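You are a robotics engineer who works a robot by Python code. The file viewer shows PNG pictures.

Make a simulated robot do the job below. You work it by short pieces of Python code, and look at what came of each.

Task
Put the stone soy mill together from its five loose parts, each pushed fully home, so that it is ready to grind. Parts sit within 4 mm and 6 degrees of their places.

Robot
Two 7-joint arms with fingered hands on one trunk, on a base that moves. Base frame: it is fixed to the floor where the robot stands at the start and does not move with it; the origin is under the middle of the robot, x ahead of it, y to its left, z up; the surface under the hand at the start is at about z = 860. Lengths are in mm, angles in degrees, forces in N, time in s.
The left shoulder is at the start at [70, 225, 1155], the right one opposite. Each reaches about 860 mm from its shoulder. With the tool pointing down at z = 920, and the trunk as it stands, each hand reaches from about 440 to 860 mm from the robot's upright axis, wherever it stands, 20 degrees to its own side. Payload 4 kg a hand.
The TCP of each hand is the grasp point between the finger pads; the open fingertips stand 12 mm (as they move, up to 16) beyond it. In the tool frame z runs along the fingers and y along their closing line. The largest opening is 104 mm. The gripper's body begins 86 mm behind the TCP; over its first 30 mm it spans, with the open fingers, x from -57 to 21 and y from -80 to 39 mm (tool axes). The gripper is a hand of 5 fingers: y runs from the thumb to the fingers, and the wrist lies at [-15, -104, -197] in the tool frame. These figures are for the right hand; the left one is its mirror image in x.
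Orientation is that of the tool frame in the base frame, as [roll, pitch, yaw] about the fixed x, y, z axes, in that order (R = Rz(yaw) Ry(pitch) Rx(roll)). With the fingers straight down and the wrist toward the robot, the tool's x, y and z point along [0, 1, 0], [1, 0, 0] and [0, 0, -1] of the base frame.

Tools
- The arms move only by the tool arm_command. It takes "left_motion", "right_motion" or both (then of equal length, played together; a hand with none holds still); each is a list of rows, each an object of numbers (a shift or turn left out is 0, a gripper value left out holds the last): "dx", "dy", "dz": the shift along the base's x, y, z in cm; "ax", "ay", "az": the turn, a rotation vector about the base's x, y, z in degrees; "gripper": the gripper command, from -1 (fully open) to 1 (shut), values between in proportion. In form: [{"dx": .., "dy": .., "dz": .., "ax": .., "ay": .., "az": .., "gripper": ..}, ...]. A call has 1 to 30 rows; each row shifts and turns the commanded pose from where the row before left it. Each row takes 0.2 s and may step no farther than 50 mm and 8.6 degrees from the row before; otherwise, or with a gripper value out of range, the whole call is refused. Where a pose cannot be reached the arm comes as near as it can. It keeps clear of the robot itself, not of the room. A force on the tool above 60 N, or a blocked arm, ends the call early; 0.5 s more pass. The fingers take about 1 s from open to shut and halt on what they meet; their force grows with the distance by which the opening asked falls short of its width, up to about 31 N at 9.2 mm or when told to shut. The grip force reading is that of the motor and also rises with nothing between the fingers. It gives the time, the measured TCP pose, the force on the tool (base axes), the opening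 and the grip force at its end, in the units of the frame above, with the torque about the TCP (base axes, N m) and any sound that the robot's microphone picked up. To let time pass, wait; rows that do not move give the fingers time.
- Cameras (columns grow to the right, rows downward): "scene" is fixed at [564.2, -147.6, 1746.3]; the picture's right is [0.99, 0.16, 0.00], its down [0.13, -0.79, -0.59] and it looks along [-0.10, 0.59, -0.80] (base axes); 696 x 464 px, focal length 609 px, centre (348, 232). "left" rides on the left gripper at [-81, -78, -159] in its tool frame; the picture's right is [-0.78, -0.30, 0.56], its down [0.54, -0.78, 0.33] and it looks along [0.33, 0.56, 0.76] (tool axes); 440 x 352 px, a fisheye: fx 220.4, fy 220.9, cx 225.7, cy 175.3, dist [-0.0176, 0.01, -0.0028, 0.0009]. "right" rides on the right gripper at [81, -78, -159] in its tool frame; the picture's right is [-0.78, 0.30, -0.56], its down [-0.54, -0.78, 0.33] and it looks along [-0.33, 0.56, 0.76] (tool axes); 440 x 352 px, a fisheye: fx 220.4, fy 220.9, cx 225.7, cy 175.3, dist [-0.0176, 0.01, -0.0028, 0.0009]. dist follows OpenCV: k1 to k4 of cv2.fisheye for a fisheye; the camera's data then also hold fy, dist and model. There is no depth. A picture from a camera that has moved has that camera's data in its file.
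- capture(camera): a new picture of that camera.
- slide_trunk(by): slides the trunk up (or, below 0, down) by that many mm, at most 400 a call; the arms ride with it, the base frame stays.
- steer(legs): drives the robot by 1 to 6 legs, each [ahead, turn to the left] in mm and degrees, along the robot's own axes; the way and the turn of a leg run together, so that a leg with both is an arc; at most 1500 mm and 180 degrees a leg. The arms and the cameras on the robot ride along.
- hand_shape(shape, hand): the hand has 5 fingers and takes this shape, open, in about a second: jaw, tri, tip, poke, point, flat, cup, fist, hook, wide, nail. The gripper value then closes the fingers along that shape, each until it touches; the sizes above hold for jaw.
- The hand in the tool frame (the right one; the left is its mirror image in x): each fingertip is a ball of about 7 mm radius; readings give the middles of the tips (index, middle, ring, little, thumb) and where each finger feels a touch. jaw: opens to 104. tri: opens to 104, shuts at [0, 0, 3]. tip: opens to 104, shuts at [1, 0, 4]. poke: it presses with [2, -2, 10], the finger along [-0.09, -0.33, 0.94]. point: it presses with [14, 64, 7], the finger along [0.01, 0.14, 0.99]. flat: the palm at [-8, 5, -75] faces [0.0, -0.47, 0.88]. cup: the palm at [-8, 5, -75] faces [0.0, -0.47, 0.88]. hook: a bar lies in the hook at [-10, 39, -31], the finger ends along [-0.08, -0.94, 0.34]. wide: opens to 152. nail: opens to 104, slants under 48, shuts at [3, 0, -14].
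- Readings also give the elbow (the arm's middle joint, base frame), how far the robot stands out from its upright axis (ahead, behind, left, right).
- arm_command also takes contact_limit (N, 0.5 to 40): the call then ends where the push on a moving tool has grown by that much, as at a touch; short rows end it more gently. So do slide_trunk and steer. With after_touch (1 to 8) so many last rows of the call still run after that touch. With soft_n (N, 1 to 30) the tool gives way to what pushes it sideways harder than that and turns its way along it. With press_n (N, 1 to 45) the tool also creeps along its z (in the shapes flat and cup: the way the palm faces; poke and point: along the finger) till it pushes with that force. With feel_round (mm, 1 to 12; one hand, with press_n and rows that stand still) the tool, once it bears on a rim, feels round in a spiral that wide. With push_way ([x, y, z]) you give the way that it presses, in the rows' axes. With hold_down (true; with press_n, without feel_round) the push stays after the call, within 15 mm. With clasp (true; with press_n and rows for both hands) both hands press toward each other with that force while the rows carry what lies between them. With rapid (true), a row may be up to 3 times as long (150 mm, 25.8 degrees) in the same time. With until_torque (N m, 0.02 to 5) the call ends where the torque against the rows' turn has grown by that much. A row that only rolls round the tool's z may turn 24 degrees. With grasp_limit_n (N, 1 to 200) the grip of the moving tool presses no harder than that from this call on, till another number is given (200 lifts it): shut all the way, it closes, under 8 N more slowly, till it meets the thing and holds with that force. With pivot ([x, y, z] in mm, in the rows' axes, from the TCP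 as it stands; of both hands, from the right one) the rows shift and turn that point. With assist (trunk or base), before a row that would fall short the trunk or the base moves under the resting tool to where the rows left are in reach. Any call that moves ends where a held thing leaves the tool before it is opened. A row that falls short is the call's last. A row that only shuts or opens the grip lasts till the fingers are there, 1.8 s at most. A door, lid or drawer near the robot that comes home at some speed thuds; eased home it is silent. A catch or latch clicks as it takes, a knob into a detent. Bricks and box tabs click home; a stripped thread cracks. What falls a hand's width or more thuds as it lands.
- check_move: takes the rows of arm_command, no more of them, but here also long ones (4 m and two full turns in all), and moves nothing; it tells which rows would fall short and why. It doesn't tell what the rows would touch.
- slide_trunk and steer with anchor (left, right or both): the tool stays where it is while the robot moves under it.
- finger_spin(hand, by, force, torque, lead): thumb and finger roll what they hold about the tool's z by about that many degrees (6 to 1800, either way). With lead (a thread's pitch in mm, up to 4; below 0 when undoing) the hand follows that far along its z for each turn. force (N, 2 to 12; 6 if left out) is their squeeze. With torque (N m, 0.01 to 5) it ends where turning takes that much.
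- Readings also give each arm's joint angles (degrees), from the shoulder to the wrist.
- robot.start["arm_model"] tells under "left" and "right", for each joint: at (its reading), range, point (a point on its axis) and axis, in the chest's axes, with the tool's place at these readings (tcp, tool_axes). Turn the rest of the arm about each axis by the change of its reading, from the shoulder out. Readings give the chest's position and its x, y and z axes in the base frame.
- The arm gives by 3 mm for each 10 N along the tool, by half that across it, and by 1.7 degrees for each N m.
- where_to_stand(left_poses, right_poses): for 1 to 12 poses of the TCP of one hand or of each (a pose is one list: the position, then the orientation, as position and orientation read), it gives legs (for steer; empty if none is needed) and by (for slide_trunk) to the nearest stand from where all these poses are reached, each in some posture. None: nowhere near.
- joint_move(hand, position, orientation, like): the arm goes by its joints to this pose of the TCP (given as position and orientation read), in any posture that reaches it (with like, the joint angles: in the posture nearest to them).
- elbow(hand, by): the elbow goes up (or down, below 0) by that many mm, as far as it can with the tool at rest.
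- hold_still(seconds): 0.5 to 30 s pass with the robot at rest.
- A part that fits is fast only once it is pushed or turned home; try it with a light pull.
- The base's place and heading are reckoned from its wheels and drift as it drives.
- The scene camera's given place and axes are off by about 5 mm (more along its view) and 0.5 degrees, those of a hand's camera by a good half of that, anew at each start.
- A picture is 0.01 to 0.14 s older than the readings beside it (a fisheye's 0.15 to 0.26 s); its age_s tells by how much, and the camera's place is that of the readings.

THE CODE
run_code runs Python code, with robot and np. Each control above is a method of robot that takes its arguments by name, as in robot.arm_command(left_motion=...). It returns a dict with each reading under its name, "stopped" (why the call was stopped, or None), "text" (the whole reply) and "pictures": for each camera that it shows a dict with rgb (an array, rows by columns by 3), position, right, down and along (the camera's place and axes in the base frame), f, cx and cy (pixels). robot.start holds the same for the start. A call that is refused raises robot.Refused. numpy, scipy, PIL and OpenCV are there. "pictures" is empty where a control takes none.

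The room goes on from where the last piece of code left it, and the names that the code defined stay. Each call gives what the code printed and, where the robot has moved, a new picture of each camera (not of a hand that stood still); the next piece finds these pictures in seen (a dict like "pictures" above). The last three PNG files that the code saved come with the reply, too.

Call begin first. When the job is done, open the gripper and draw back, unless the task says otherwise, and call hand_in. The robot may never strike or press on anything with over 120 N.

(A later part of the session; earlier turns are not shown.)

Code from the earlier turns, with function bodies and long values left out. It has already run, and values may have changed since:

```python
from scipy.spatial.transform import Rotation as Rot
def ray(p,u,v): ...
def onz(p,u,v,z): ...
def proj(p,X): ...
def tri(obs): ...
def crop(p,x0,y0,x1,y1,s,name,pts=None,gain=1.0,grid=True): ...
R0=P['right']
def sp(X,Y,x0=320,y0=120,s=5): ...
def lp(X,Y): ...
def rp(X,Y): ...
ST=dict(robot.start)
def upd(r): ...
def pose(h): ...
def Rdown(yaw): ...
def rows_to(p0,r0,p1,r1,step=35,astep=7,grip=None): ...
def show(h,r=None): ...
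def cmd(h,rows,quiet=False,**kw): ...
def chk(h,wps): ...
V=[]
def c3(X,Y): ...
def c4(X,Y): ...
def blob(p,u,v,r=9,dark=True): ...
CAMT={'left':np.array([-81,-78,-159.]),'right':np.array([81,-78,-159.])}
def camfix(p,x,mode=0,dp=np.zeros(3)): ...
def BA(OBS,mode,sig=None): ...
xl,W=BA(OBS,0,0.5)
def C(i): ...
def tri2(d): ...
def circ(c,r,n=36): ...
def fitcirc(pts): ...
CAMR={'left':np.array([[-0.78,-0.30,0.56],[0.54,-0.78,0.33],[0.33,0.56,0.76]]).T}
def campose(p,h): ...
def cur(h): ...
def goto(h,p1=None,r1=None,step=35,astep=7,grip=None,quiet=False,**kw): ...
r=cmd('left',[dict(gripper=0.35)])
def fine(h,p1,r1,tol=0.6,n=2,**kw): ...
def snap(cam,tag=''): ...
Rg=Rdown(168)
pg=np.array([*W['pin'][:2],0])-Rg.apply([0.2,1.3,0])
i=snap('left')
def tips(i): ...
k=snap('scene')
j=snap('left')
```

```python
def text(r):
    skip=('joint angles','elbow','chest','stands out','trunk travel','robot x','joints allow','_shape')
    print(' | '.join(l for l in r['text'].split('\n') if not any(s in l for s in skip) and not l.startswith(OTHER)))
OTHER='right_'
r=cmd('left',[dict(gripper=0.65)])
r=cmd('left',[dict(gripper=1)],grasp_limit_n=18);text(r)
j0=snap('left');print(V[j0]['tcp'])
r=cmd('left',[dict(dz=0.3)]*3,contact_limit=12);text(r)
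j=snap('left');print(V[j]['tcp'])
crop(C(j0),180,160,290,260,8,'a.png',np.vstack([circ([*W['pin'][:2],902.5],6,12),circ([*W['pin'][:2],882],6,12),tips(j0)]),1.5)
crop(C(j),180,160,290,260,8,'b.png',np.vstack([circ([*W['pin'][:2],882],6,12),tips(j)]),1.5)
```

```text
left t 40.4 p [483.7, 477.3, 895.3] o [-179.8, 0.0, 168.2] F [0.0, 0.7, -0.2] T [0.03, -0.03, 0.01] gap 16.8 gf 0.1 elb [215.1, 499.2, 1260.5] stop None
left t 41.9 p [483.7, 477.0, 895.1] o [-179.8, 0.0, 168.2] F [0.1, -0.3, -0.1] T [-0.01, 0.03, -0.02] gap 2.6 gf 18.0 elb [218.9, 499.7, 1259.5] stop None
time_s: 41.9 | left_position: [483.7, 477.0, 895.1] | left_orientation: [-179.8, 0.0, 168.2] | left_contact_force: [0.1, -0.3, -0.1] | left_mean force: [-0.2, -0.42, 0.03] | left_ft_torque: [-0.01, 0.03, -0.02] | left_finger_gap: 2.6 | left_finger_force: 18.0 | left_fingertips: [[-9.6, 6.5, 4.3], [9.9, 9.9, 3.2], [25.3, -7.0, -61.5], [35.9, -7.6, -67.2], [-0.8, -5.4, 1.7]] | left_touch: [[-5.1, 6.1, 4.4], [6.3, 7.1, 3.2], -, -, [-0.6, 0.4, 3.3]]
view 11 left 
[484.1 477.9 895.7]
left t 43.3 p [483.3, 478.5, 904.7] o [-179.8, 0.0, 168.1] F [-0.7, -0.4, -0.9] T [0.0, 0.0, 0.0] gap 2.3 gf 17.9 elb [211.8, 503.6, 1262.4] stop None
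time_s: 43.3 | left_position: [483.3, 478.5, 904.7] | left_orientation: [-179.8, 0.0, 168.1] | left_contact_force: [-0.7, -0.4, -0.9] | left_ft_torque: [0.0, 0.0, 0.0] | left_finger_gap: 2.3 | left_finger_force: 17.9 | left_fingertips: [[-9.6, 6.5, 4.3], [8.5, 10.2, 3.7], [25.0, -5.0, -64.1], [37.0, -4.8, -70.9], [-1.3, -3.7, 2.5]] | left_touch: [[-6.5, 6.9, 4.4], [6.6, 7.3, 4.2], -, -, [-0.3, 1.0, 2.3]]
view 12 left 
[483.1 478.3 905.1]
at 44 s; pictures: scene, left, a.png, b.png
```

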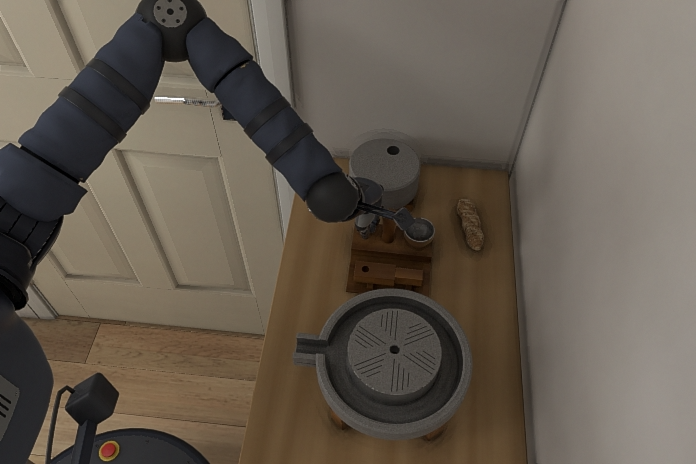

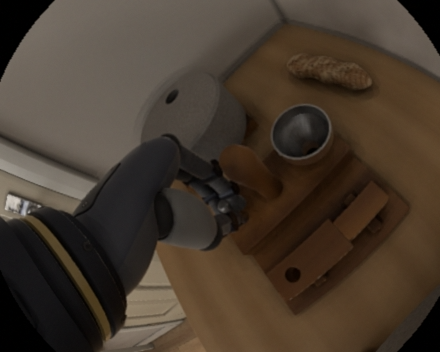

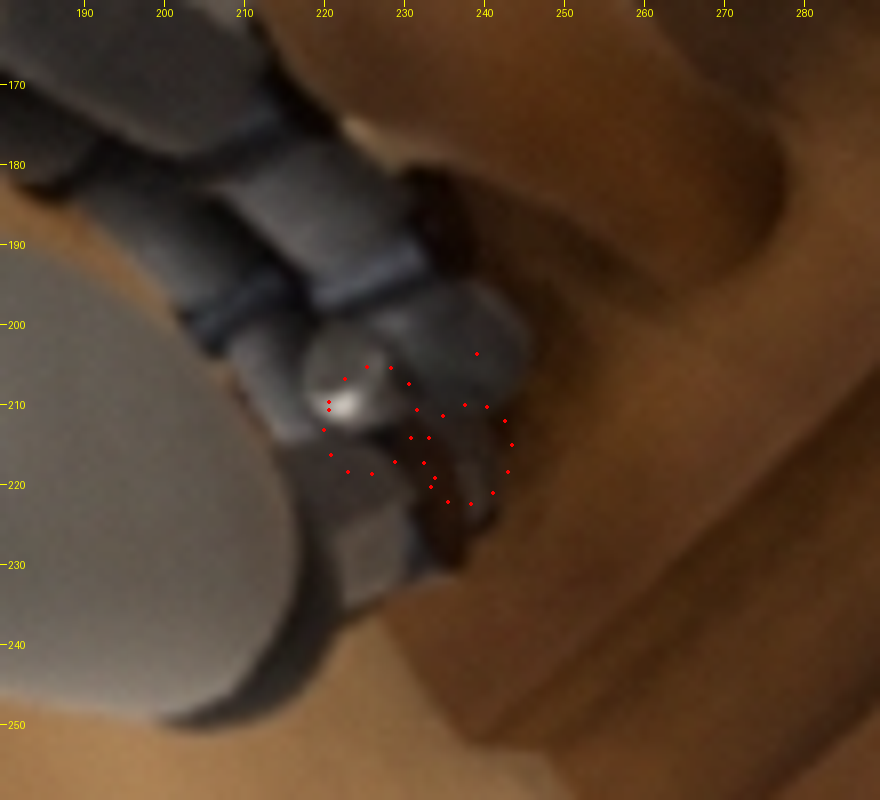

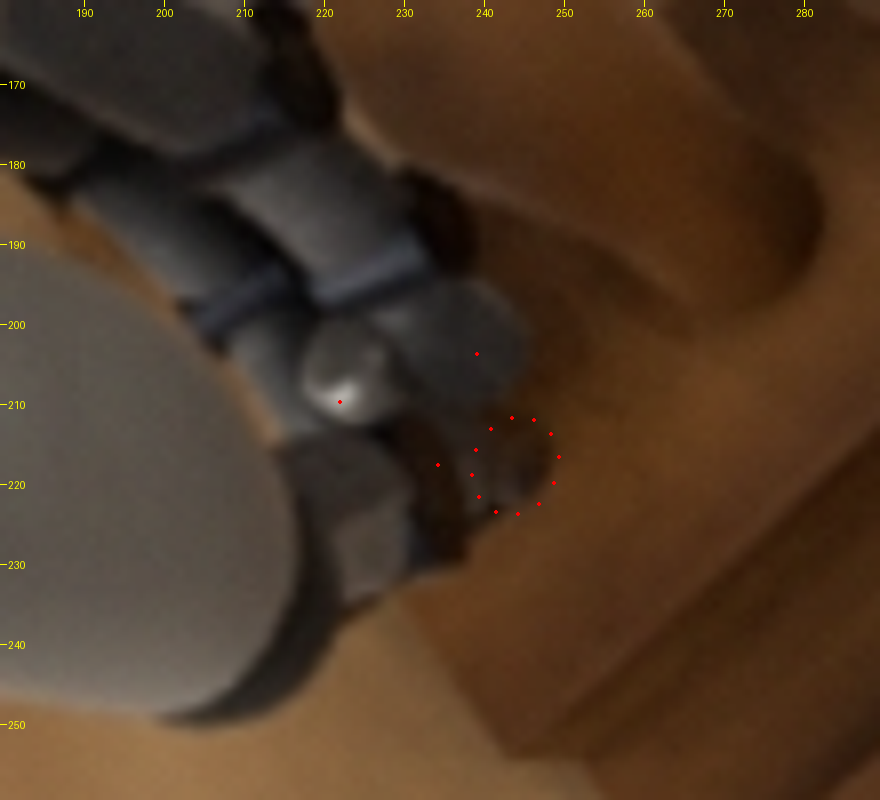

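```python
r=cmd('left',[dict(dz=-0.3)]*3,contact_limit=3);text(r)
r=cmd('left',[dict(gripper=0.8),dict(gripper=0.5),dict()]);text(r)
j=snap('left');print(V[j]['tcp'])
crop(C(j),180,140,340,300,6,'a.png',np.vstack([circ([*W['pin'][:2],902.5],6,12),circ([*W['pin'][:2],882],6,12),tips(j),circ(W['armhole'],6,12)]),1.5)
```

```text
left t 44.7 p [482.7, 477.2, 897.2] o [-179.9, 0.0, 168.2] F [-1.4, -1.7, 4.0] T [0.03, 0.02, 0.02] gap 2.3 gf 17.9 elb [215.9, 499.9, 1260.6] stop None
time_s: 44.7 | left_position: [482.7, 477.2, 897.2] | left_orientation: [-179.9, 0.0, 168.2] | left_contact_force: [-1.4, -1.7, 4.0] | left_ft_torque: [0.03, 0.02, 0.02] | left_finger_gap: 2.3 | left_finger_force: 17.9 | left_fingertips: [[-9.6, 6.5, 4.3], [8.5, 10.2, 3.7], [25.0, -5.0, -64.1], [37.0, -4.8, -70.9], [-1.3, -3.7, 2.5]] | left_touch: [[-5.6, 7.4, 4.2], [5.7, 7.9, 5.2], -, -, [0.2, -0.7, 3.2]]
left t 46.5 p [483.1, 479.3, 896.2] o [-179.8, 0.1, 168.2] F [-0.7, -0.5, 0.3] T [-0.01, -0.03, 0.01] gap 25.1 gf 0.1 elb [215.0, 503.0, 1262.1] stop None
time_s: 46.5 | left_position: [483.1, 479.3, 896.2] | left_orientation: [-179.8, 0.1, 168.2] | left_contact_force: [-0.7, -0.5, 0.3] | left_mean force: [-0.1, -0.49, 0.48] | left_ft_torque: [-0.01, -0.03, 0.01] | left_finger_gap: 25.1 | left_finger_force: 0.1 | left_fingertips: [[-8.0, 19.6, 4.3], [8.4, 19.7, 4.1], [25.3, -6.5, -55.4], [35.6, -8.7, -62.3], [0.0, -20.1, 3.3]]
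view 13 left 
[484.4 478.9 896.4]
at 47 s; pictures: scene, left, a.png
```

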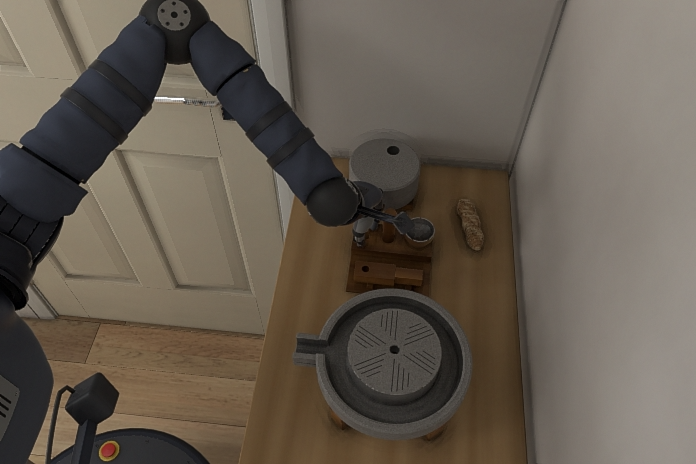

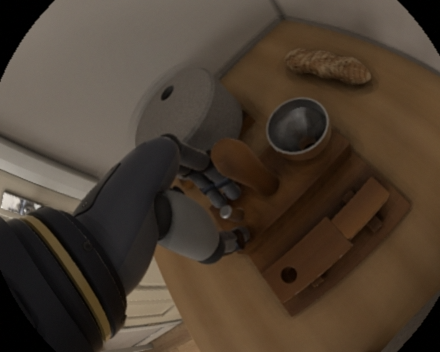

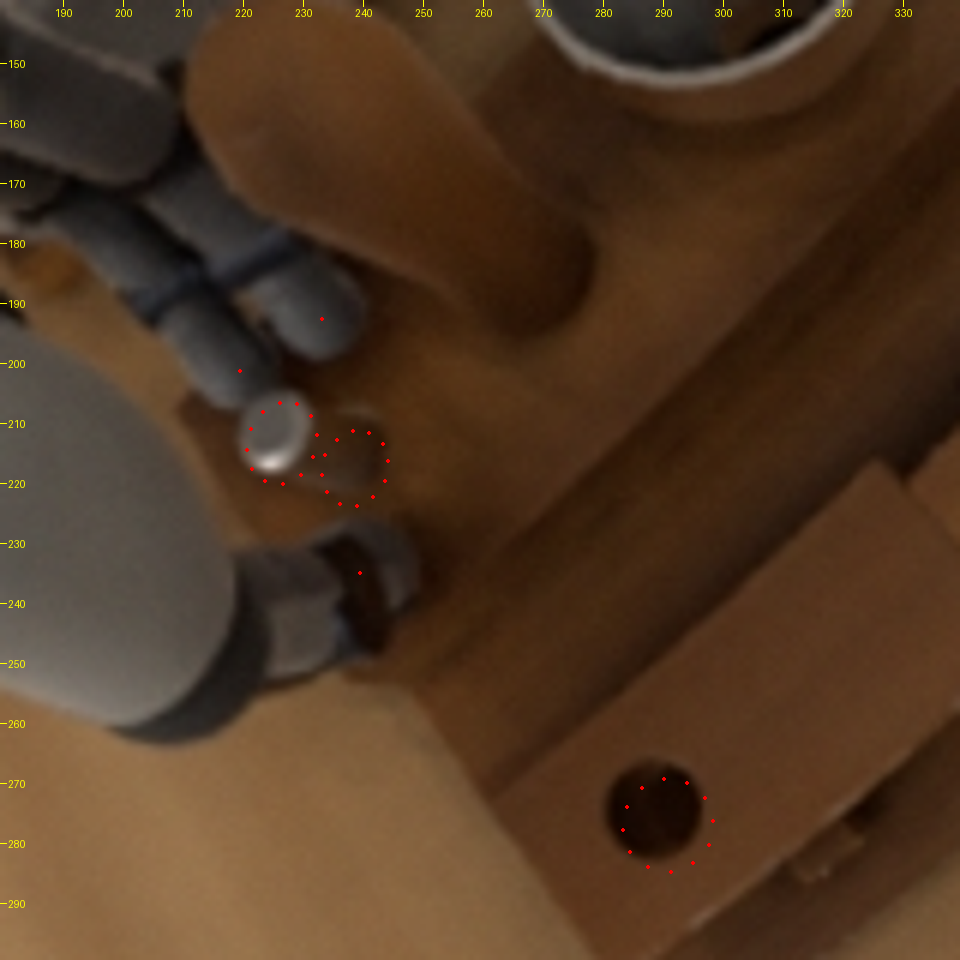

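```python
pp=onz(C(j),180+275/6-.5,140+430/6-.5,902.5);print(pp, onz(C(j),*blob(V[j],288,274,12),892))
pg=np.array([*pp[:2],0])-Rg.apply([0.2,3.0,0])
goto('left',pg+[0,0,896.3],Rg,step=8,contact_limit=4)
r=cmd('left',[dict(gripper=0.7)],grasp_limit_n=7)
r=cmd('left',[dict(gripper=1)],grasp_limit_n=7);text(r)
j0=snap('left');print(V[j0]['tcp'])
crop(C(j0),180,160,290,260,8,'a.png',np.vstack([circ([*pp[:2],902.5],6,12),circ([*pp[:2],882],6,12),tips(j0)]),1.5)
```

```text
[484.3 480.9 902.5] [496.3 407.1 892. ]
left t 47.7 p [481.6, 476.6, 895.7] o [-179.8, 0.1, 168.2] F [0.0, 1.6, -0.2] T [0.0, -0.01, 0.01] gap 25.1 gf 0.1 elb [215.0, 503.0, 1262.1] stop None
   cam-derived [484.1 476.5 894.6] [-179.9    0.1  168.2]
left t 48.6 p [481.8, 476.6, 895.7] o [-179.8, 0.1, 168.2] F [0.3, 0.2, -0.3] T [-0.01, 0.03, 0.0] gap 17.5 gf 0.0 elb [215.0, 503.0, 1262.1] stop None
left t 49.7 p [481.6, 476.8, 895.8] o [-179.9, 0.1, 168.2] F [-0.7, 0.3, 0.2] T [0.0, 0.01, 0.01] gap 0.1 gf 5.2 elb [215.0, 503.0, 1262.1] stop None
time_s: 49.7 | left_position: [481.6, 476.8, 895.8] | left_orientation: [-179.9, 0.1, 168.2] | left_contact_force: [-0.7, 0.3, 0.2] | left_mean force: [-0.23, 0.1, 0.24] | left_ft_torque: [0.0, 0.01, 0.01] | left_finger_gap: 0.1 | left_finger_force: 5.2 | left_fingertips: [[-8.8, 11.7, 5.0], [9.3, 6.7, 3.8], [25.3, -7.2, -54.5], [37.2, -7.4, -62.6], [-0.1, -10.3, 3.8]] | left_touch: [[-5.0, 9.0, 5.0], [2.2, 5.3, 5.6], -, -, [-1.1, -2.8, 3.2]]
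view 14 left 
[484.2 476.5 894.4]
at 50 s; pictures: scene, left, a.png
```

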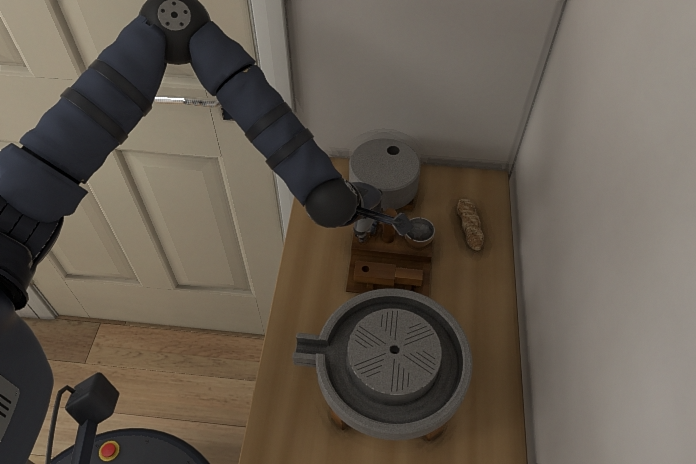

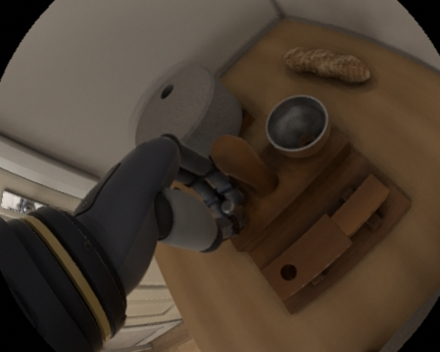

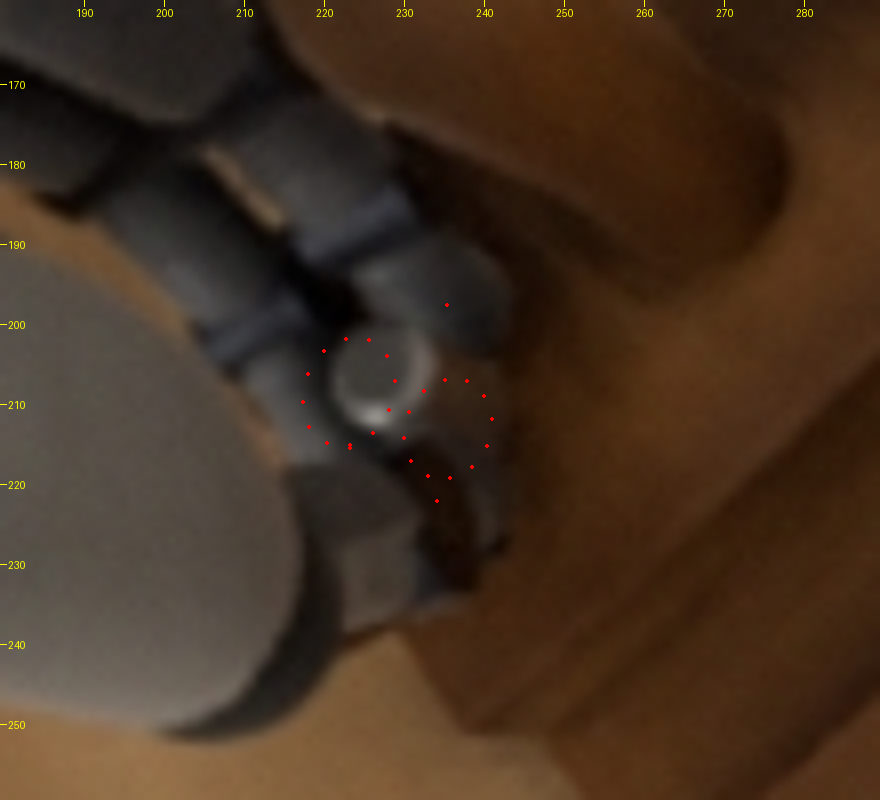

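```python
print(onz(C(j0),*blob(V[j0],289,272,12),892), onz(C(j0),180+382/8-.5,160+373/8-.5,902.5))
r=upd(robot.hold_still(seconds=1));text(r)
CAMR['right']=Rot.from_euler('xyz',robot.start['right_orientation'],degrees=True).inv()*Rot.from_matrix(np.stack([R0['right'],R0['down'],R0['along']],1))
Mx=np.diag([-1,1,1.]); CAMR['right']=Rot.from_matrix(Mx@CAMR['left'].as_matrix()@Mx); print(np.round(CAMR['right'].as_matrix().T,3).tolist())
CAMT['right']=np.array([81,-78,-159.3])
print(cur('right'),cur('right')[1].as_euler('xyz',degrees=True),pose('right')[0])
# candidate viewing poses for the right hand: camera near (470,60,1050) looking at the bed hole
def viewpose(h,campos,target,uv,roll):
    # tool pose which puts camera at campos with target at pixel uv; roll about the sight line
    p0=dict(V[0]);p0.update(position=np.zeros(3),right=np.array([1,0,0.]),down=np.array([0,1,0.]),along=np.array([0,0,1.]))
    dc=ray(p0,*uv)[1]; dt=CAMR[h].apply(dc)
    dw=np.array(target,float)-campos;dw/=np.linalg.norm(dw)
    R=Rot.align_vectors([dw,[0,0,-1]],[dt,[0,0,1]],weights=[1000,1])[0]
    R=Rot.from_rotvec(dw*np.radians(roll))*R
    return np.array(campos)-R.apply(CAMT[h]),R
for uv in [(100,150),(130,90),(220,70),(80,200)]:
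  for roll in (-30,0,30):
    p,R=viewpose('right',np.array([520,50,1040.]),[563,227,990],uv,roll)
    print(uv,roll,p,R.as_euler('xyz',degrees=True),'wrist',p+R.apply([-15,-104,-197]),'z',np.round(R.apply([0,0,1]),2).tolist())
```

```text
[497.9 406.4 892. ] [488.8 479.8 902.5]
time_s: 51.2 | left_position: [481.6, 476.7, 895.5] | left_orientation: [-179.8, 0.1, 168.2] | left_contact_force: [0.0, 0.3, 0.9] | left_mean force: [-0.43, 0.24, 0.13] | left_ft_torque: [-0.02, 0.0, -0.01] | left_finger_gap: 2.5 | left_finger_force: 4.8 | left_fingertips: [[-8.6, 13.6, 3.7], [8.5, 4.6, 4.5], [25.8, -4.6, -65.2], [37.6, -7.2, -69.3], [0.1, -7.5, 2.1]] | left_touch: [[-5.9, 9.1, 4.0], [3.2, 3.2, 4.5], -, -, [-0.9, -2.0, 2.9]]
[[-0.776, 0.296, -0.557], [-0.535, -0.777, 0.332], [-0.334, 0.555, 0.762]]
(array([ 459.9, -117.2, 1202.2]), Rotation.from_matrix(array([[-0.,  1.,  0.],
                            [ 1.,  0.,  0.],
                            [ 0.,  0., -1.]]))) [179.9  -0.1  90.1] [ 459.6 -118.1 1200.1]
(100, 150) -30 [ 667.3  175.6 1016.5] [127.5   7.9 156.5] wrist [ 588.7  -29.7 1055.4] z [0.39, 0.69, -0.6]
(100, 150) 0 [658.  161.7 959.3] [134.6 -20.2 147.6] wrist [ 574.2  -37.8 1014.4] z [0.18, 0.73, -0.66]
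(100, 150) 30 [621.3 157.4 912.6] [150.2 -46.1 130.7] wrist [541.4 -38.3 984.6] z [-0.03, 0.8, -0.6]
(130, 90) -30 [675.7 155.7 989.1] [142.3  17.1 156.4] wrist [ 582.9  -25.1 1081.5] z [0.46, 0.47, -0.76]
(130, 90) 0 [649.5 145.3 929.7] [149.1 -11.  148.7] wrist [ 581.9  -36.5 1040.3] z [0.13, 0.52, -0.84]
(130, 90) 30 [597.6 146.5 889.4] [162.1 -37.4 135. ] wrist [ 560.3  -41.5 1003.8] z [-0.19, 0.63, -0.76]
(220, 70) -30 [662.4 157.2 961. ] [166.3  29.3 177.4] wrist [ 587.1   12.7 1113.6] z [0.49, 0.22, -0.85]
(220, 70) 0 [625.2 152.3 911.6] [162.9   0.6 168.4] wrist [ 606.5   -4.5 1069.4] z [0.07, 0.29, -0.96]
(220, 70) 30 [569.2 158.6 885.7] [164.  -28.3 160. ] wrist [ 600.3  -16.9 1020.2] z [-0.33, 0.41, -0.85]
(80, 200) -30 [ 669.3  174.3 1022.6] [117.4  -9.6 153.8] wrist [ 584.1  -32.1 1018.4] z [0.32, 0.83, -0.45]
(80, 200) 0 [662.3 159.3 963.6] [127.3 -37.  141.7] wrist [552.8 -34.2 983.9] z [0.21, 0.85, -0.48]
(80, 200) 30 [626.6 154.  914.1] [155.  -60.  112.3] wrist [509.3 -28.  968.5] z [0.09, 0.89, -0.45]
at 51 s; pictures: scene
```

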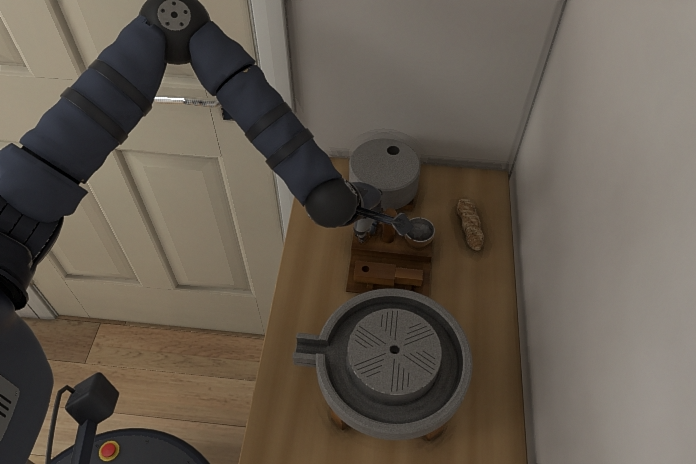

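```python
r=cmd('left',[dict(gripper=0.8),dict(gripper=0.45),dict()])
goto('left',[484,478,930],Rg,step=12,contact_limit=4)
goto('left',[484,478,985],Rg,step=25)
r=upd(robot.hand_shape(shape='tip',hand='left'));print(r['left_fingertips'])
for g in (0.8,0.45):
    r=cmd('left',[dict(gripper=g)]);print(g,r['left_fingertips'])
i=snap('left')
goto('left',[484,478,925],Rg,step=15,contact_limit=4)
j=snap('left')
crop(C(j),180,140,340,300,6,'a.png',np.vstack([circ([*W['pin'][:2],902.5],6,12),circ([*W['pin'][:2],882],6,12),tips(j),circ(W['armhole'],6,12)]),1.5)
crop(C(i),180,140,340,300,6,'b.png',np.vstack([circ([*W['pin'][:2],902.5],6,12),circ([*W['pin'][:2],882],6,12),tips(i),circ(W['armhole'],6,12)]),1.5)
```

```text
left t 53.0 p [481.8, 476.6, 895.7] o [-179.8, 0.1, 168.2] F [0.1, -0.8, -0.6] T [0.01, -0.01, 0.06] gap 28.3 gf 0.1 elb [215.0, 503.0, 1262.1] stop None
left t 54.8 p [481.4, 479.9, 929.4] o [179.7, -0.2, 167.6] F [0.5, 0.6, 0.5] T [-0.05, -0.01, 0.03] gap 28.3 gf 0.1 elb [200.9, 504.7, 1272.3] stop None
   cam-derived [482.9 479.6 930. ] [179.6  -0.2 167.5]
left t 55.9 p [483.3, 477.1, 984.4] o [-179.8, 0.1, 168.1] F [-0.3, 1.0, -0.6] T [-0.01, -0.01, -0.01] gap 28.3 gf 0.0 elb [183.9, 508.8, 1289.6] stop None
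   cam-derived [484.4 477.5 984.5] [-179.9    0.   168.1]
[[-0.8, 57.0, 2.9], [8.6, -4.1, -44.0], [24.9, -6.8, -54.5], [36.1, -8.7, -62.6], [-0.4, -59.4, 1.9]]
left t 59.1 p [483.5, 477.2, 983.9] o [-179.8, 0.1, 168.1] F [0.3, 0.1, -0.1] T [0.0, 0.0, 0.03] gap 12.4 gf 6.0 elb [183.1, 505.8, 1285.3] stop None
0.8 [[-1.4, 8.9, 2.6], [9.3, -4.2, -49.0], [25.3, -6.9, -56.4], [35.7, -7.7, -63.0], [-0.1, -10.1, 2.2]]
left t 59.9 p [483.6, 477.2, 983.9] o [-179.8, 0.1, 168.1] F [-0.2, 0.2, -0.6] T [-0.02, -0.02, 0.01] gap 29.0 gf 0.0 elb [183.1, 505.8, 1285.3] stop None
0.45 [[0.5, 21.5, 3.8], [8.1, -3.6, -47.6], [25.1, -7.0, -55.3], [35.3, -8.3, -60.5], [-0.1, -22.2, 2.6]]
view 15 left 
left t 63.2 p [483.0, 478.7, 927.9] o [-179.9, 0.1, 168.1] F [-0.2, -0.7, -0.3] T [0.02, -0.02, -0.01] gap 29.0 gf 0.0 elb [204.1, 506.8, 1272.1] stop None
   cam-derived [483.1 479.7 927.9] [-179.9   -0.   168.1]
view 16 left
at 64 s; pictures: scene, left, a.png, b.png
```

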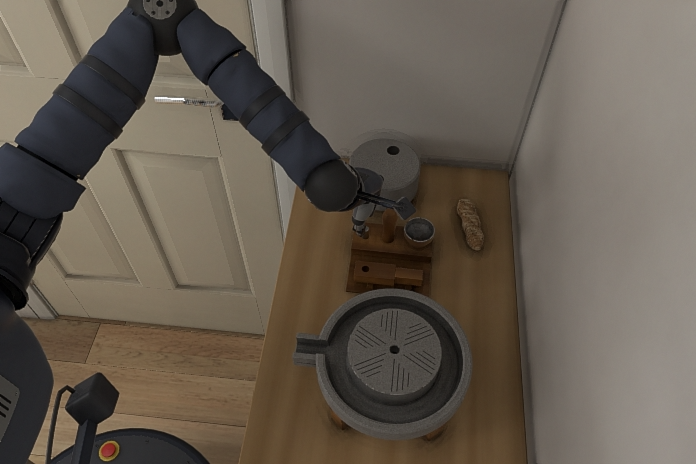

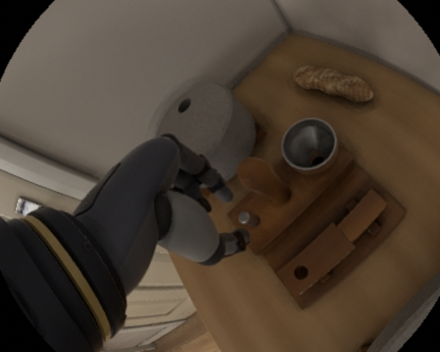

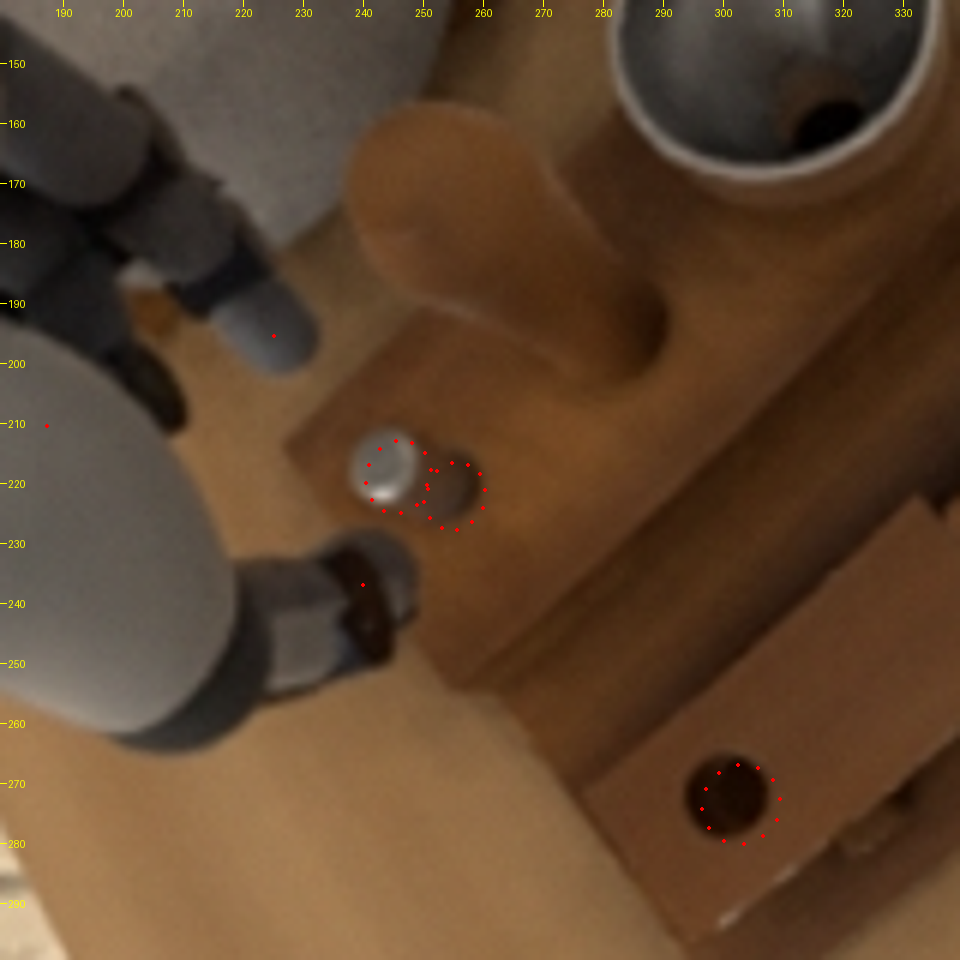

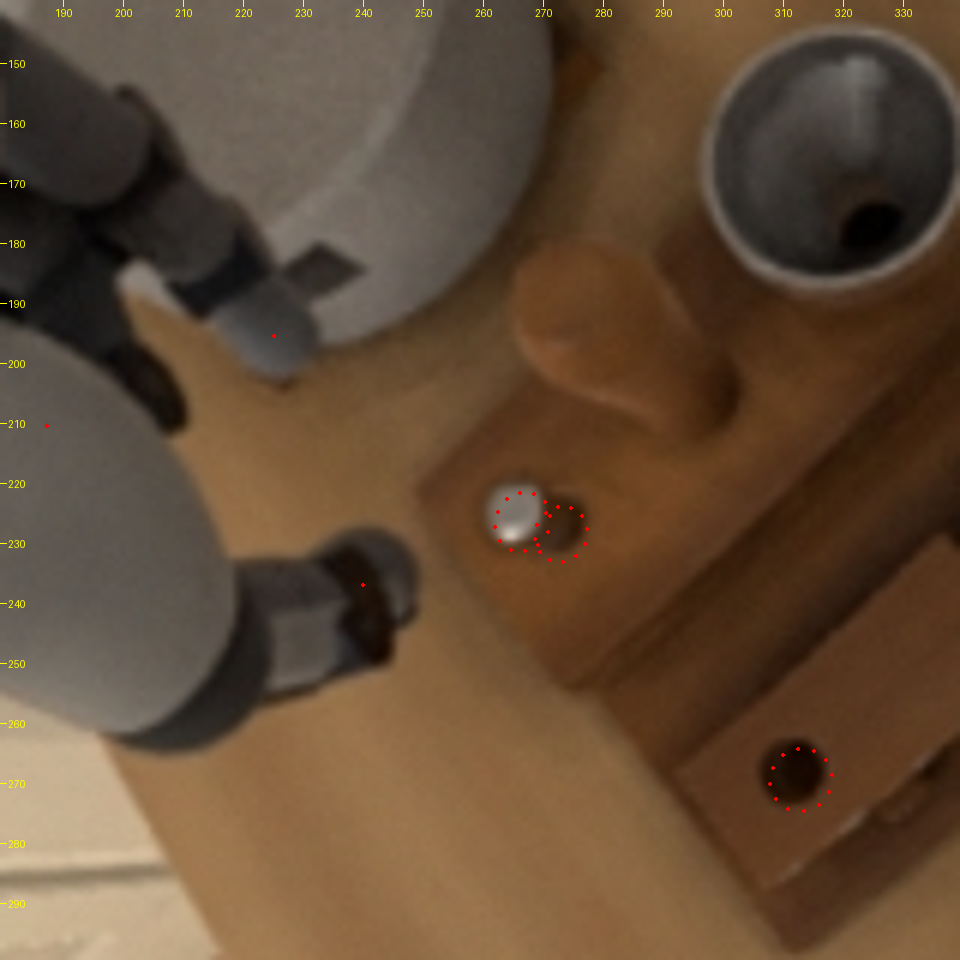

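```python
pp=(onz(C(j),180+383/6-.5,140+466/6-.5,902.5)+onz(C(i),180+515/6-.5,140+514/6-.5,902.5))/2;print(pp)
pg=np.array([*pp[:2],0])-Rg.apply([-0.3,0,0])
goto('left',pg+[0,0,903],Rg,step=10,contact_limit=4)
goto('left',pg+[0,0,896],Rg,step=5,contact_limit=4)
r=cmd('left',[dict(gripper=0.6),dict()]);print(r['left_fingertips'])
j=snap('left');print(V[j]['tcp'], V[j]['R'].inv().apply(pp-V[j]['tcp']))
crop(C(j),180,160,290,260,8,'a.png',np.vstack([circ([*pp[:2],902.5],6,12),circ([*pp[:2],882],6,12),tips(j)]),1.5)
```

```text
[483.4 481.5 902.5]
left t 65.1 p [483.2, 482.0, 903.0] o [-179.9, 0.1, 168.1] F [-1.1, 0.4, 0.5] T [0.0, 0.02, -0.02] gap 29.0 gf 0.1 elb [209.2, 503.0, 1266.6] stop None
   cam-derived [484.2 481.4 904.3] [-180.    -0.   168.2]
left t 66.0 p [483.4, 481.0, 894.0] o [180.0, 0.3, 167.7] F [0.7, 0.4, 0.9] T [0.0, -0.01, 0.01] gap 29.0 gf 0.1 elb [216.5, 502.4, 1259.9] stop None
   cam-derived [484.2 479.9 894.4] [-180.     0.3  167.6]
left t 67.0 p [483.7, 480.7, 894.4] o [180.0, 0.3, 167.6] F [0.4, -0.5, 0.9] T [-0.01, -0.03, -0.01] gap 19.0 gf 0.1 elb [216.5, 502.4, 1259.9] stop stopped in row 2 (left hand): the held thing left the tool; the commanded pose is now the measured one
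[[-0.9, 18.1, 3.9], [8.2, -4.4, -48.9], [25.2, -7.5, -57.3], [36.2, -7.7, -63.0], [-0.1, -20.0, 3.3]]
view 17 left 
[484.3 479.6 894.8] [ 1.2  1.6 -7.7]
at 68 s; pictures: scene, left, a.png
```

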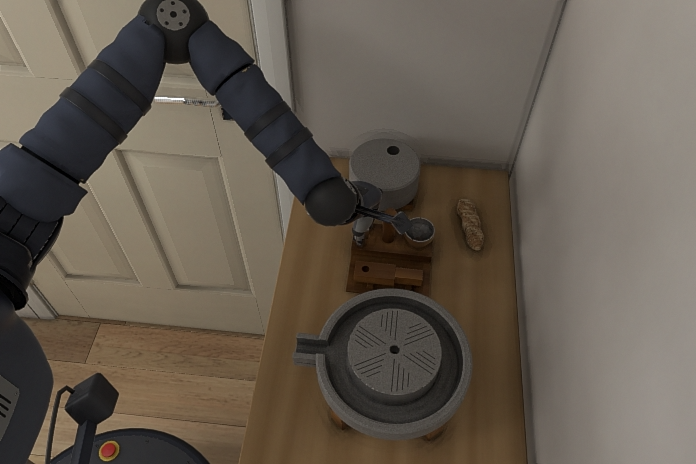

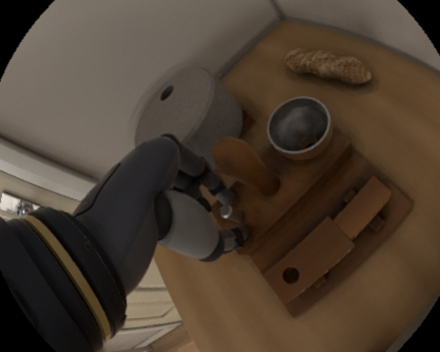

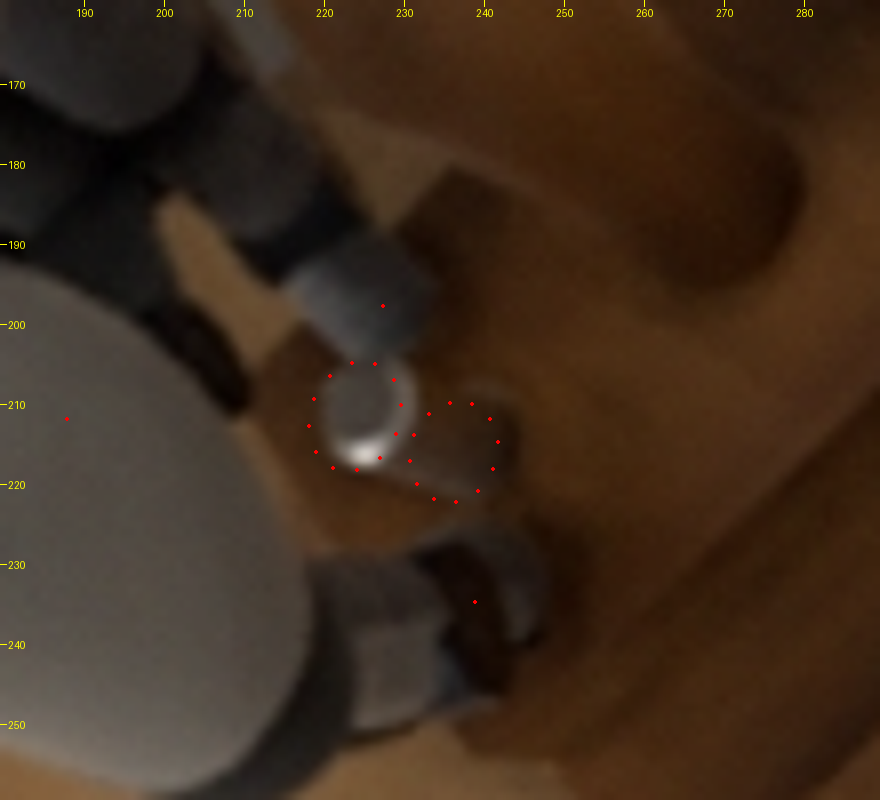

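```python
q=onz(C(j),180+367/8-.5,160+408/8-.5,902.5);print(q,V[j]['R'].inv().apply(q-V[j]['tcp']))
r=cmd('left',[dict(gripper=1)],grasp_limit_n=10);text(r)
r=upd(robot.hold_still(seconds=1.5));text(r)
j0=snap('left');print(V[j0]['tcp'])
crop(C(j0),180,160,290,260,8,'a.png',np.vstack([circ([*q[:2],902.5],6,12),circ([*q[:2],882],6,12),tips(j0)]),1.5)
```

```text
[485.1 481.1 902.5] [-0.6  1.6 -7.7]
left t 68.9 p [483.5, 480.8, 894.0] o [180.0, 0.3, 167.7] F [1.5, 0.1, 0.8] T [0.03, -0.02, 0.01] gap 7.9 gf 10.1 elb [216.5, 502.4, 1259.9] stop None
time_s: 68.9 | left_position: [483.5, 480.8, 894.0] | left_orientation: [180.0, 0.3, 167.7] | left_contact_force: [1.5, 0.1, 0.8] | left_mean force: [0.1, 0.37, 1.5] | left_ft_torque: [0.03, -0.02, 0.01] | left_finger_gap: 7.9 | left_finger_force: 10.1 | left_fingertips: [[-2.1, 11.4, 4.0], [8.8, -3.6, -51.6], [25.2, -8.6, -59.5], [35.5, -8.6, -65.0], [-0.2, -10.7, 3.9]] | left_touch: [[-1.6, 7.3, 5.0], -, -, -, [-0.8, -4.7, 2.9]]
time_s: 70.4 | left_position: [483.7, 480.8, 894.1] | left_orientation: [180.0, 0.3, 167.7] | left_contact_force: [-0.4, 0.2, 0.4] | left_mean force: [0.34, -0.14, 0.67] | left_ft_torque: [-0.01, -0.01, -0.02] | left_finger_gap: 7.8 | left_finger_force: 10.2 | left_fingertips: [[-0.6, 11.1, 4.0], [7.9, -3.0, -58.9], [24.8, -5.3, -64.9], [36.7, -4.8, -71.6], [-0.2, -10.7, 3.9]] | left_touch: [[-0.6, 6.4, 5.0], -, -, -, [-1.0, -5.4, 3.1]]
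view 18 left 
[484.4 479.8 894.5]
at 71 s; pictures: scene, left, a.png
```

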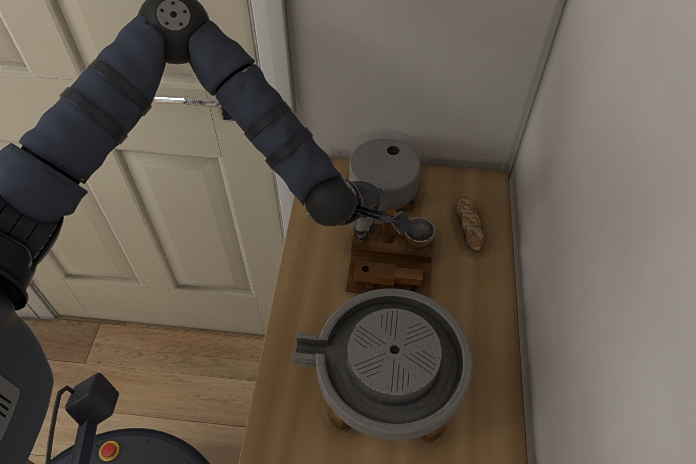

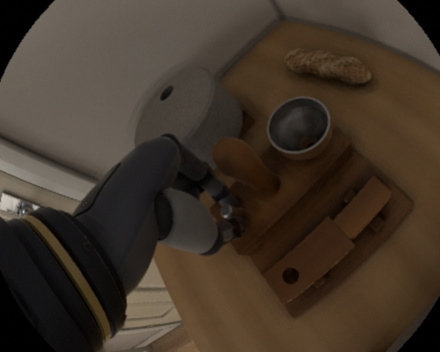

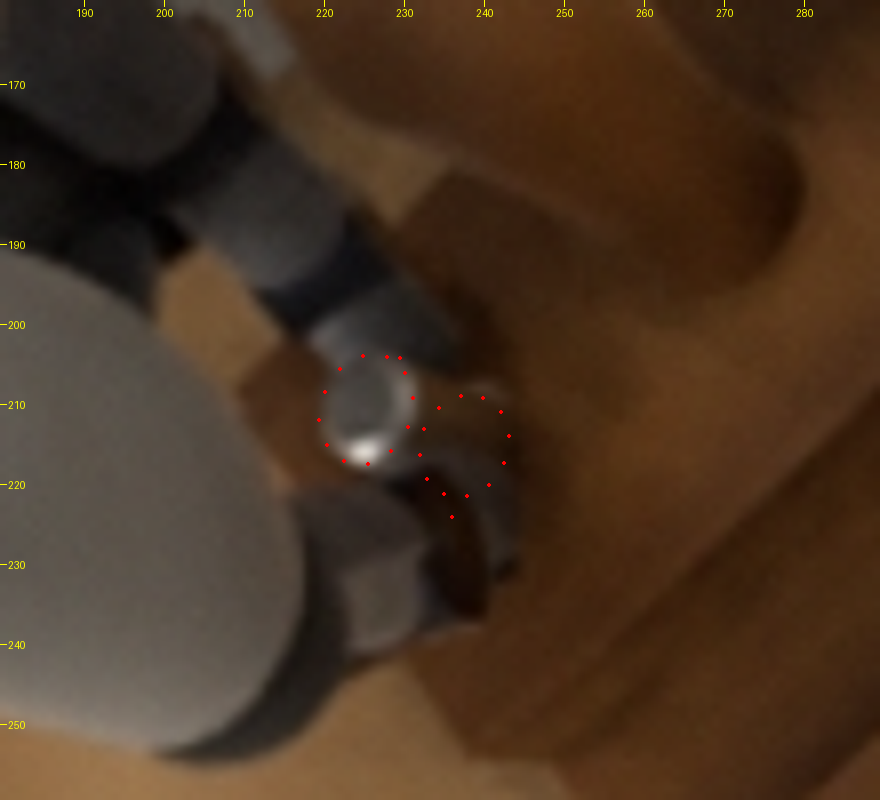

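```python
r=cmd('left',[dict(dz=0.4)]*8,contact_limit=6);text(r)
goto('left',[484,480,1030],Rg,step=20)
j=snap('left')
crop(C(j),180,160,290,260,8,'a.png',tips(j),1.5)
for cp in ([400,50,1050.],[450,20,1050.]):
 for uv in [(130,130),(170,90)]:
  for roll in (-45,-30,-15):
    p,R=viewpose('right',np.array(cp),[563,227,990],uv,roll)
    p0,r0=pose('right')
    r=robot.check_move(right_motion=rows_to(p0,r0,p,R,1e4,60))
    print(cp,uv,roll,p,R.as_euler('xyz',degrees=True),'wrist',p+R.apply([-15,-104,-197]),r['text'].split('\n')[0][:150])
```

```text
left t 72.8 p [483.4, 480.5, 926.1] o [180.0, 0.2, 167.6] F [-0.5, -0.3, -0.7] T [-0.01, -0.03, 0.0] gap 7.8 gf 9.9 elb [200.0, 503.3, 1270.1] stop None
time_s: 72.8 | left_position: [483.4, 480.5, 926.1] | left_orientation: [180.0, 0.2, 167.6] | left_contact_force: [-0.5, -0.3, -0.7] | left_ft_torque: [-0.01, -0.03, 0.0] | left_finger_gap: 7.8 | left_finger_force: 9.9 | left_fingertips: [[-0.6, 11.1, 4.0], [7.9, -3.0, -58.9], [24.8, -5.3, -64.9], [36.7, -4.8, -71.6], [-0.7, -9.9, 2.5]] | left_touch: [[-0.8, 6.8, 4.1], -, -, -, [-1.1, -6.0, 2.7]]
left t 74.4 p [481.5, 478.2, 1031.7] o [-179.8, -0.1, 167.8] F [0.2, -0.4, -0.3] T [0.03, -0.01, 0.02] gap 7.8 gf 9.6 elb [175.5, 503.1, 1303.7] stop None
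   cam-derived [ 483.5  478.8 1031.5] [-179.8   -0.1  167.7]
view 19 left 
[400, 50, 1050.0] (130, 130) -45 [ 586.   108.6 1050.5] [133.5  33.5 137.3] wrist [ 425.2  -34.9 1108.9] every row is in reach
[400, 50, 1050.0] (130, 130) -30 [ 587.1   98.8 1024.8] [134.   19.  133.8] wrist [ 428.6  -45.  1088.3] every row is in reach
[400, 50, 1050.0] (130, 130) -15 [582.8  93.7 998. ] [135.3   4.5 130.5] wrist [ 427.4  -51.5 1066. ] every row is in reach
[400, 50, 1050.0] (170, 90) -45 [ 589.3   90.3 1026.6] [149.8  40.  142.4] wrist [ 423.   -20.1 1126.7] every row is in reach
[400, 50, 1050.0] (170, 90) -30 [584.7  84.9 998. ] [148.9  25.5 138.2] wrist [ 430.8  -33.5 1108.3] every row is in reach
[400, 50, 1050.0] (170, 90) -15 [574.5  84.8 970.3] [149.2  10.9 134.7] wrist [ 434.1  -43.8 1086.9] every row is in reach
[450, 20, 1050.0] (130, 130) -45 [ 616.3  121.9 1049.7] [133.8  33.5 151.4] wrist [ 495.1  -56.  1109.1] every row is in reach
[450, 20, 1050.0] (130, 130) -30 [ 619.6  112.6 1024. ] [134.3  19.  147.9] wrist [ 500.8  -65.1 1088.5] every row is in reach
[450, 20, 1050.0] (130, 130) -15 [616.6 106.5 997.3] [135.6   4.5 144.5] wrist [ 501.2  -71.8 1066.3] every row is in reach
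[450, 20, 1050.0] (170, 90) -45 [ 623.9  104.8 1025.9] [150.2  40.  156.6] wrist [ 489.5  -42.1 1126.8] every row is in reach
[450, 20, 1050.0] (170, 90) -30 [620.6  98.3 997.3] [149.2  25.5 152.4] wrist [ 500.2  -53.3 1108.5] every row is in reach
[450, 20, 1050.0] (170, 90) -15 [610.7  95.7 969.6] [149.4  10.9 148.7] wrist [ 505.9  -62.6 1087.1] every row is in reach
at 75 s; pictures: scene, left, a.png
```

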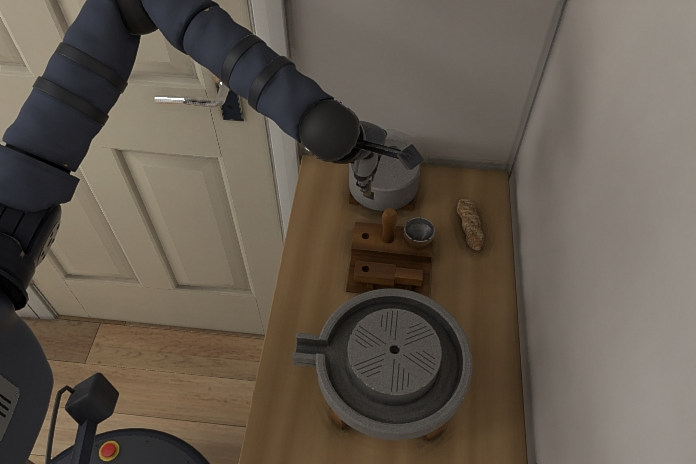

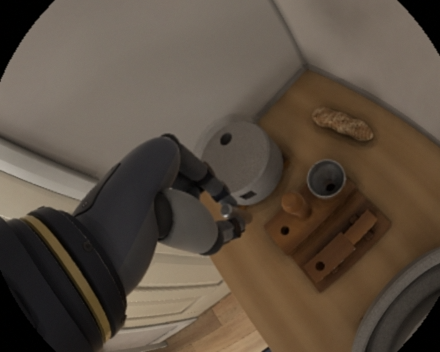

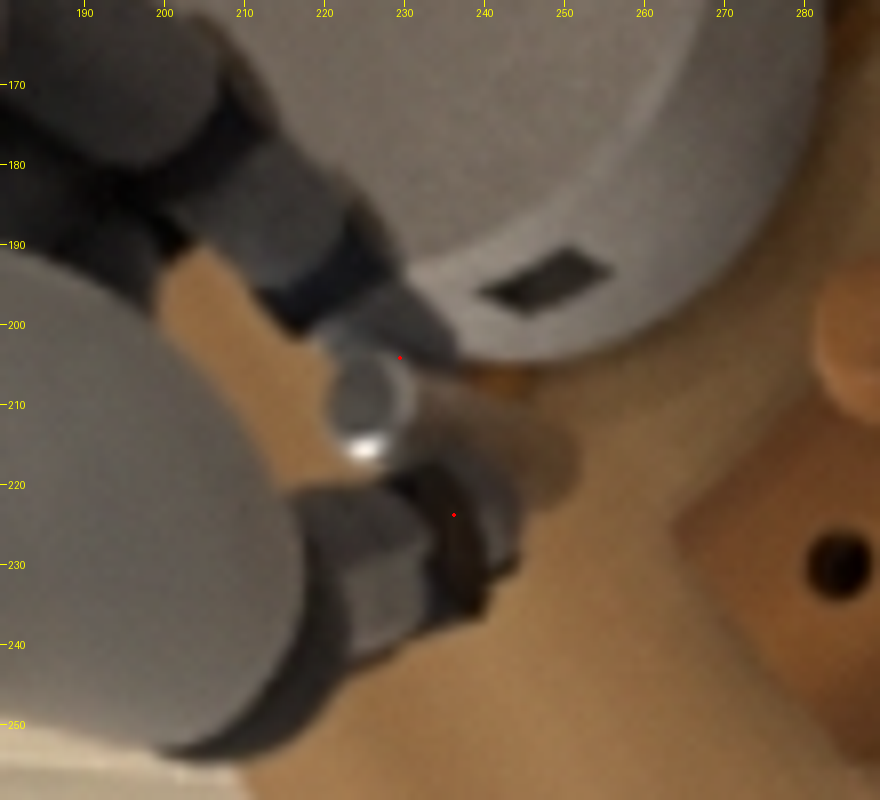

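```python
upd(robot.hand_shape(shape='fist',hand='right'))
pR,RR=viewpose('right',np.array([400,40,1045.]),[563,227,990],(110,140),-25);print(pR)
goto('right',[520,-30,1130],RR)
goto('right',pR,RR,step=25,contact_limit=8)
Rp=Rdown(125)
goto('left',[540,330,1050],Rp,step=25)
goto('left',[563,227,1030],Rp,step=20)
a=snap('right');b=snap('left');s=snap('scene')
crop(V[a],40,60,200,220,6,'a.png',circ(W['bed'],6.5,12),1.5)
crop(C(b),190,170,310,280,8,'b.png',circ(W['bed'],6.5,12),1.5)
```

```text
[ 587.8   84.5 1017.5]
right t 79.1 p [519.2, -32.0, 1127.1] o [128.5, 7.0, 129.2] F [-0.2, -0.1, 0.8] T [-0.03, 0.02, -0.01] gap 0.0 gf 0.0 elb [282.5, -480.2, 1144.3] stop None
   cam-derived [ 518.8  -30.  1127.2] [128.4   7.  129.2]
right t 86.5 p [589.7, 81.0, 1015.8] o [128.5, 6.9, 129.6] F [-0.3, 0.0, 0.3] T [-0.03, -0.01, 0.01] gap 0.0 gf 0.0 elb [354.6, -369.7, 1056.5] stop None
   cam-derived [ 589.6   83.5 1018.4] [128.4   6.9 129.8]
left t 88.5 p [539.3, 329.2, 1048.5] o [179.9, -0.2, 125.3] F [0.0, 0.2, 0.0] T [-0.03, 0.0, -0.02] gap 5.4 gf 10.1 elb [211.8, 463.6, 1330.1] stop None
   cam-derived [ 538.9  330.3 1047.9] [179.8  -0.4 125.3]
left t 90.2 p [560.7, 226.5, 1032.0] o [-180.0, 0.3, 125.0] F [-0.3, 0.3, -0.6] T [0.01, -0.01, 0.03] gap 5.4 gf 9.8 elb [280.7, 409.3, 1325.6] stop None
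   cam-derived [ 562.2  227.  1030. ] [-179.9    0.4  125. ]
view 20 right 
view 21 left 
view 22 scene
at 92 s; pictures: scene, right, left, a.png, b.png
```

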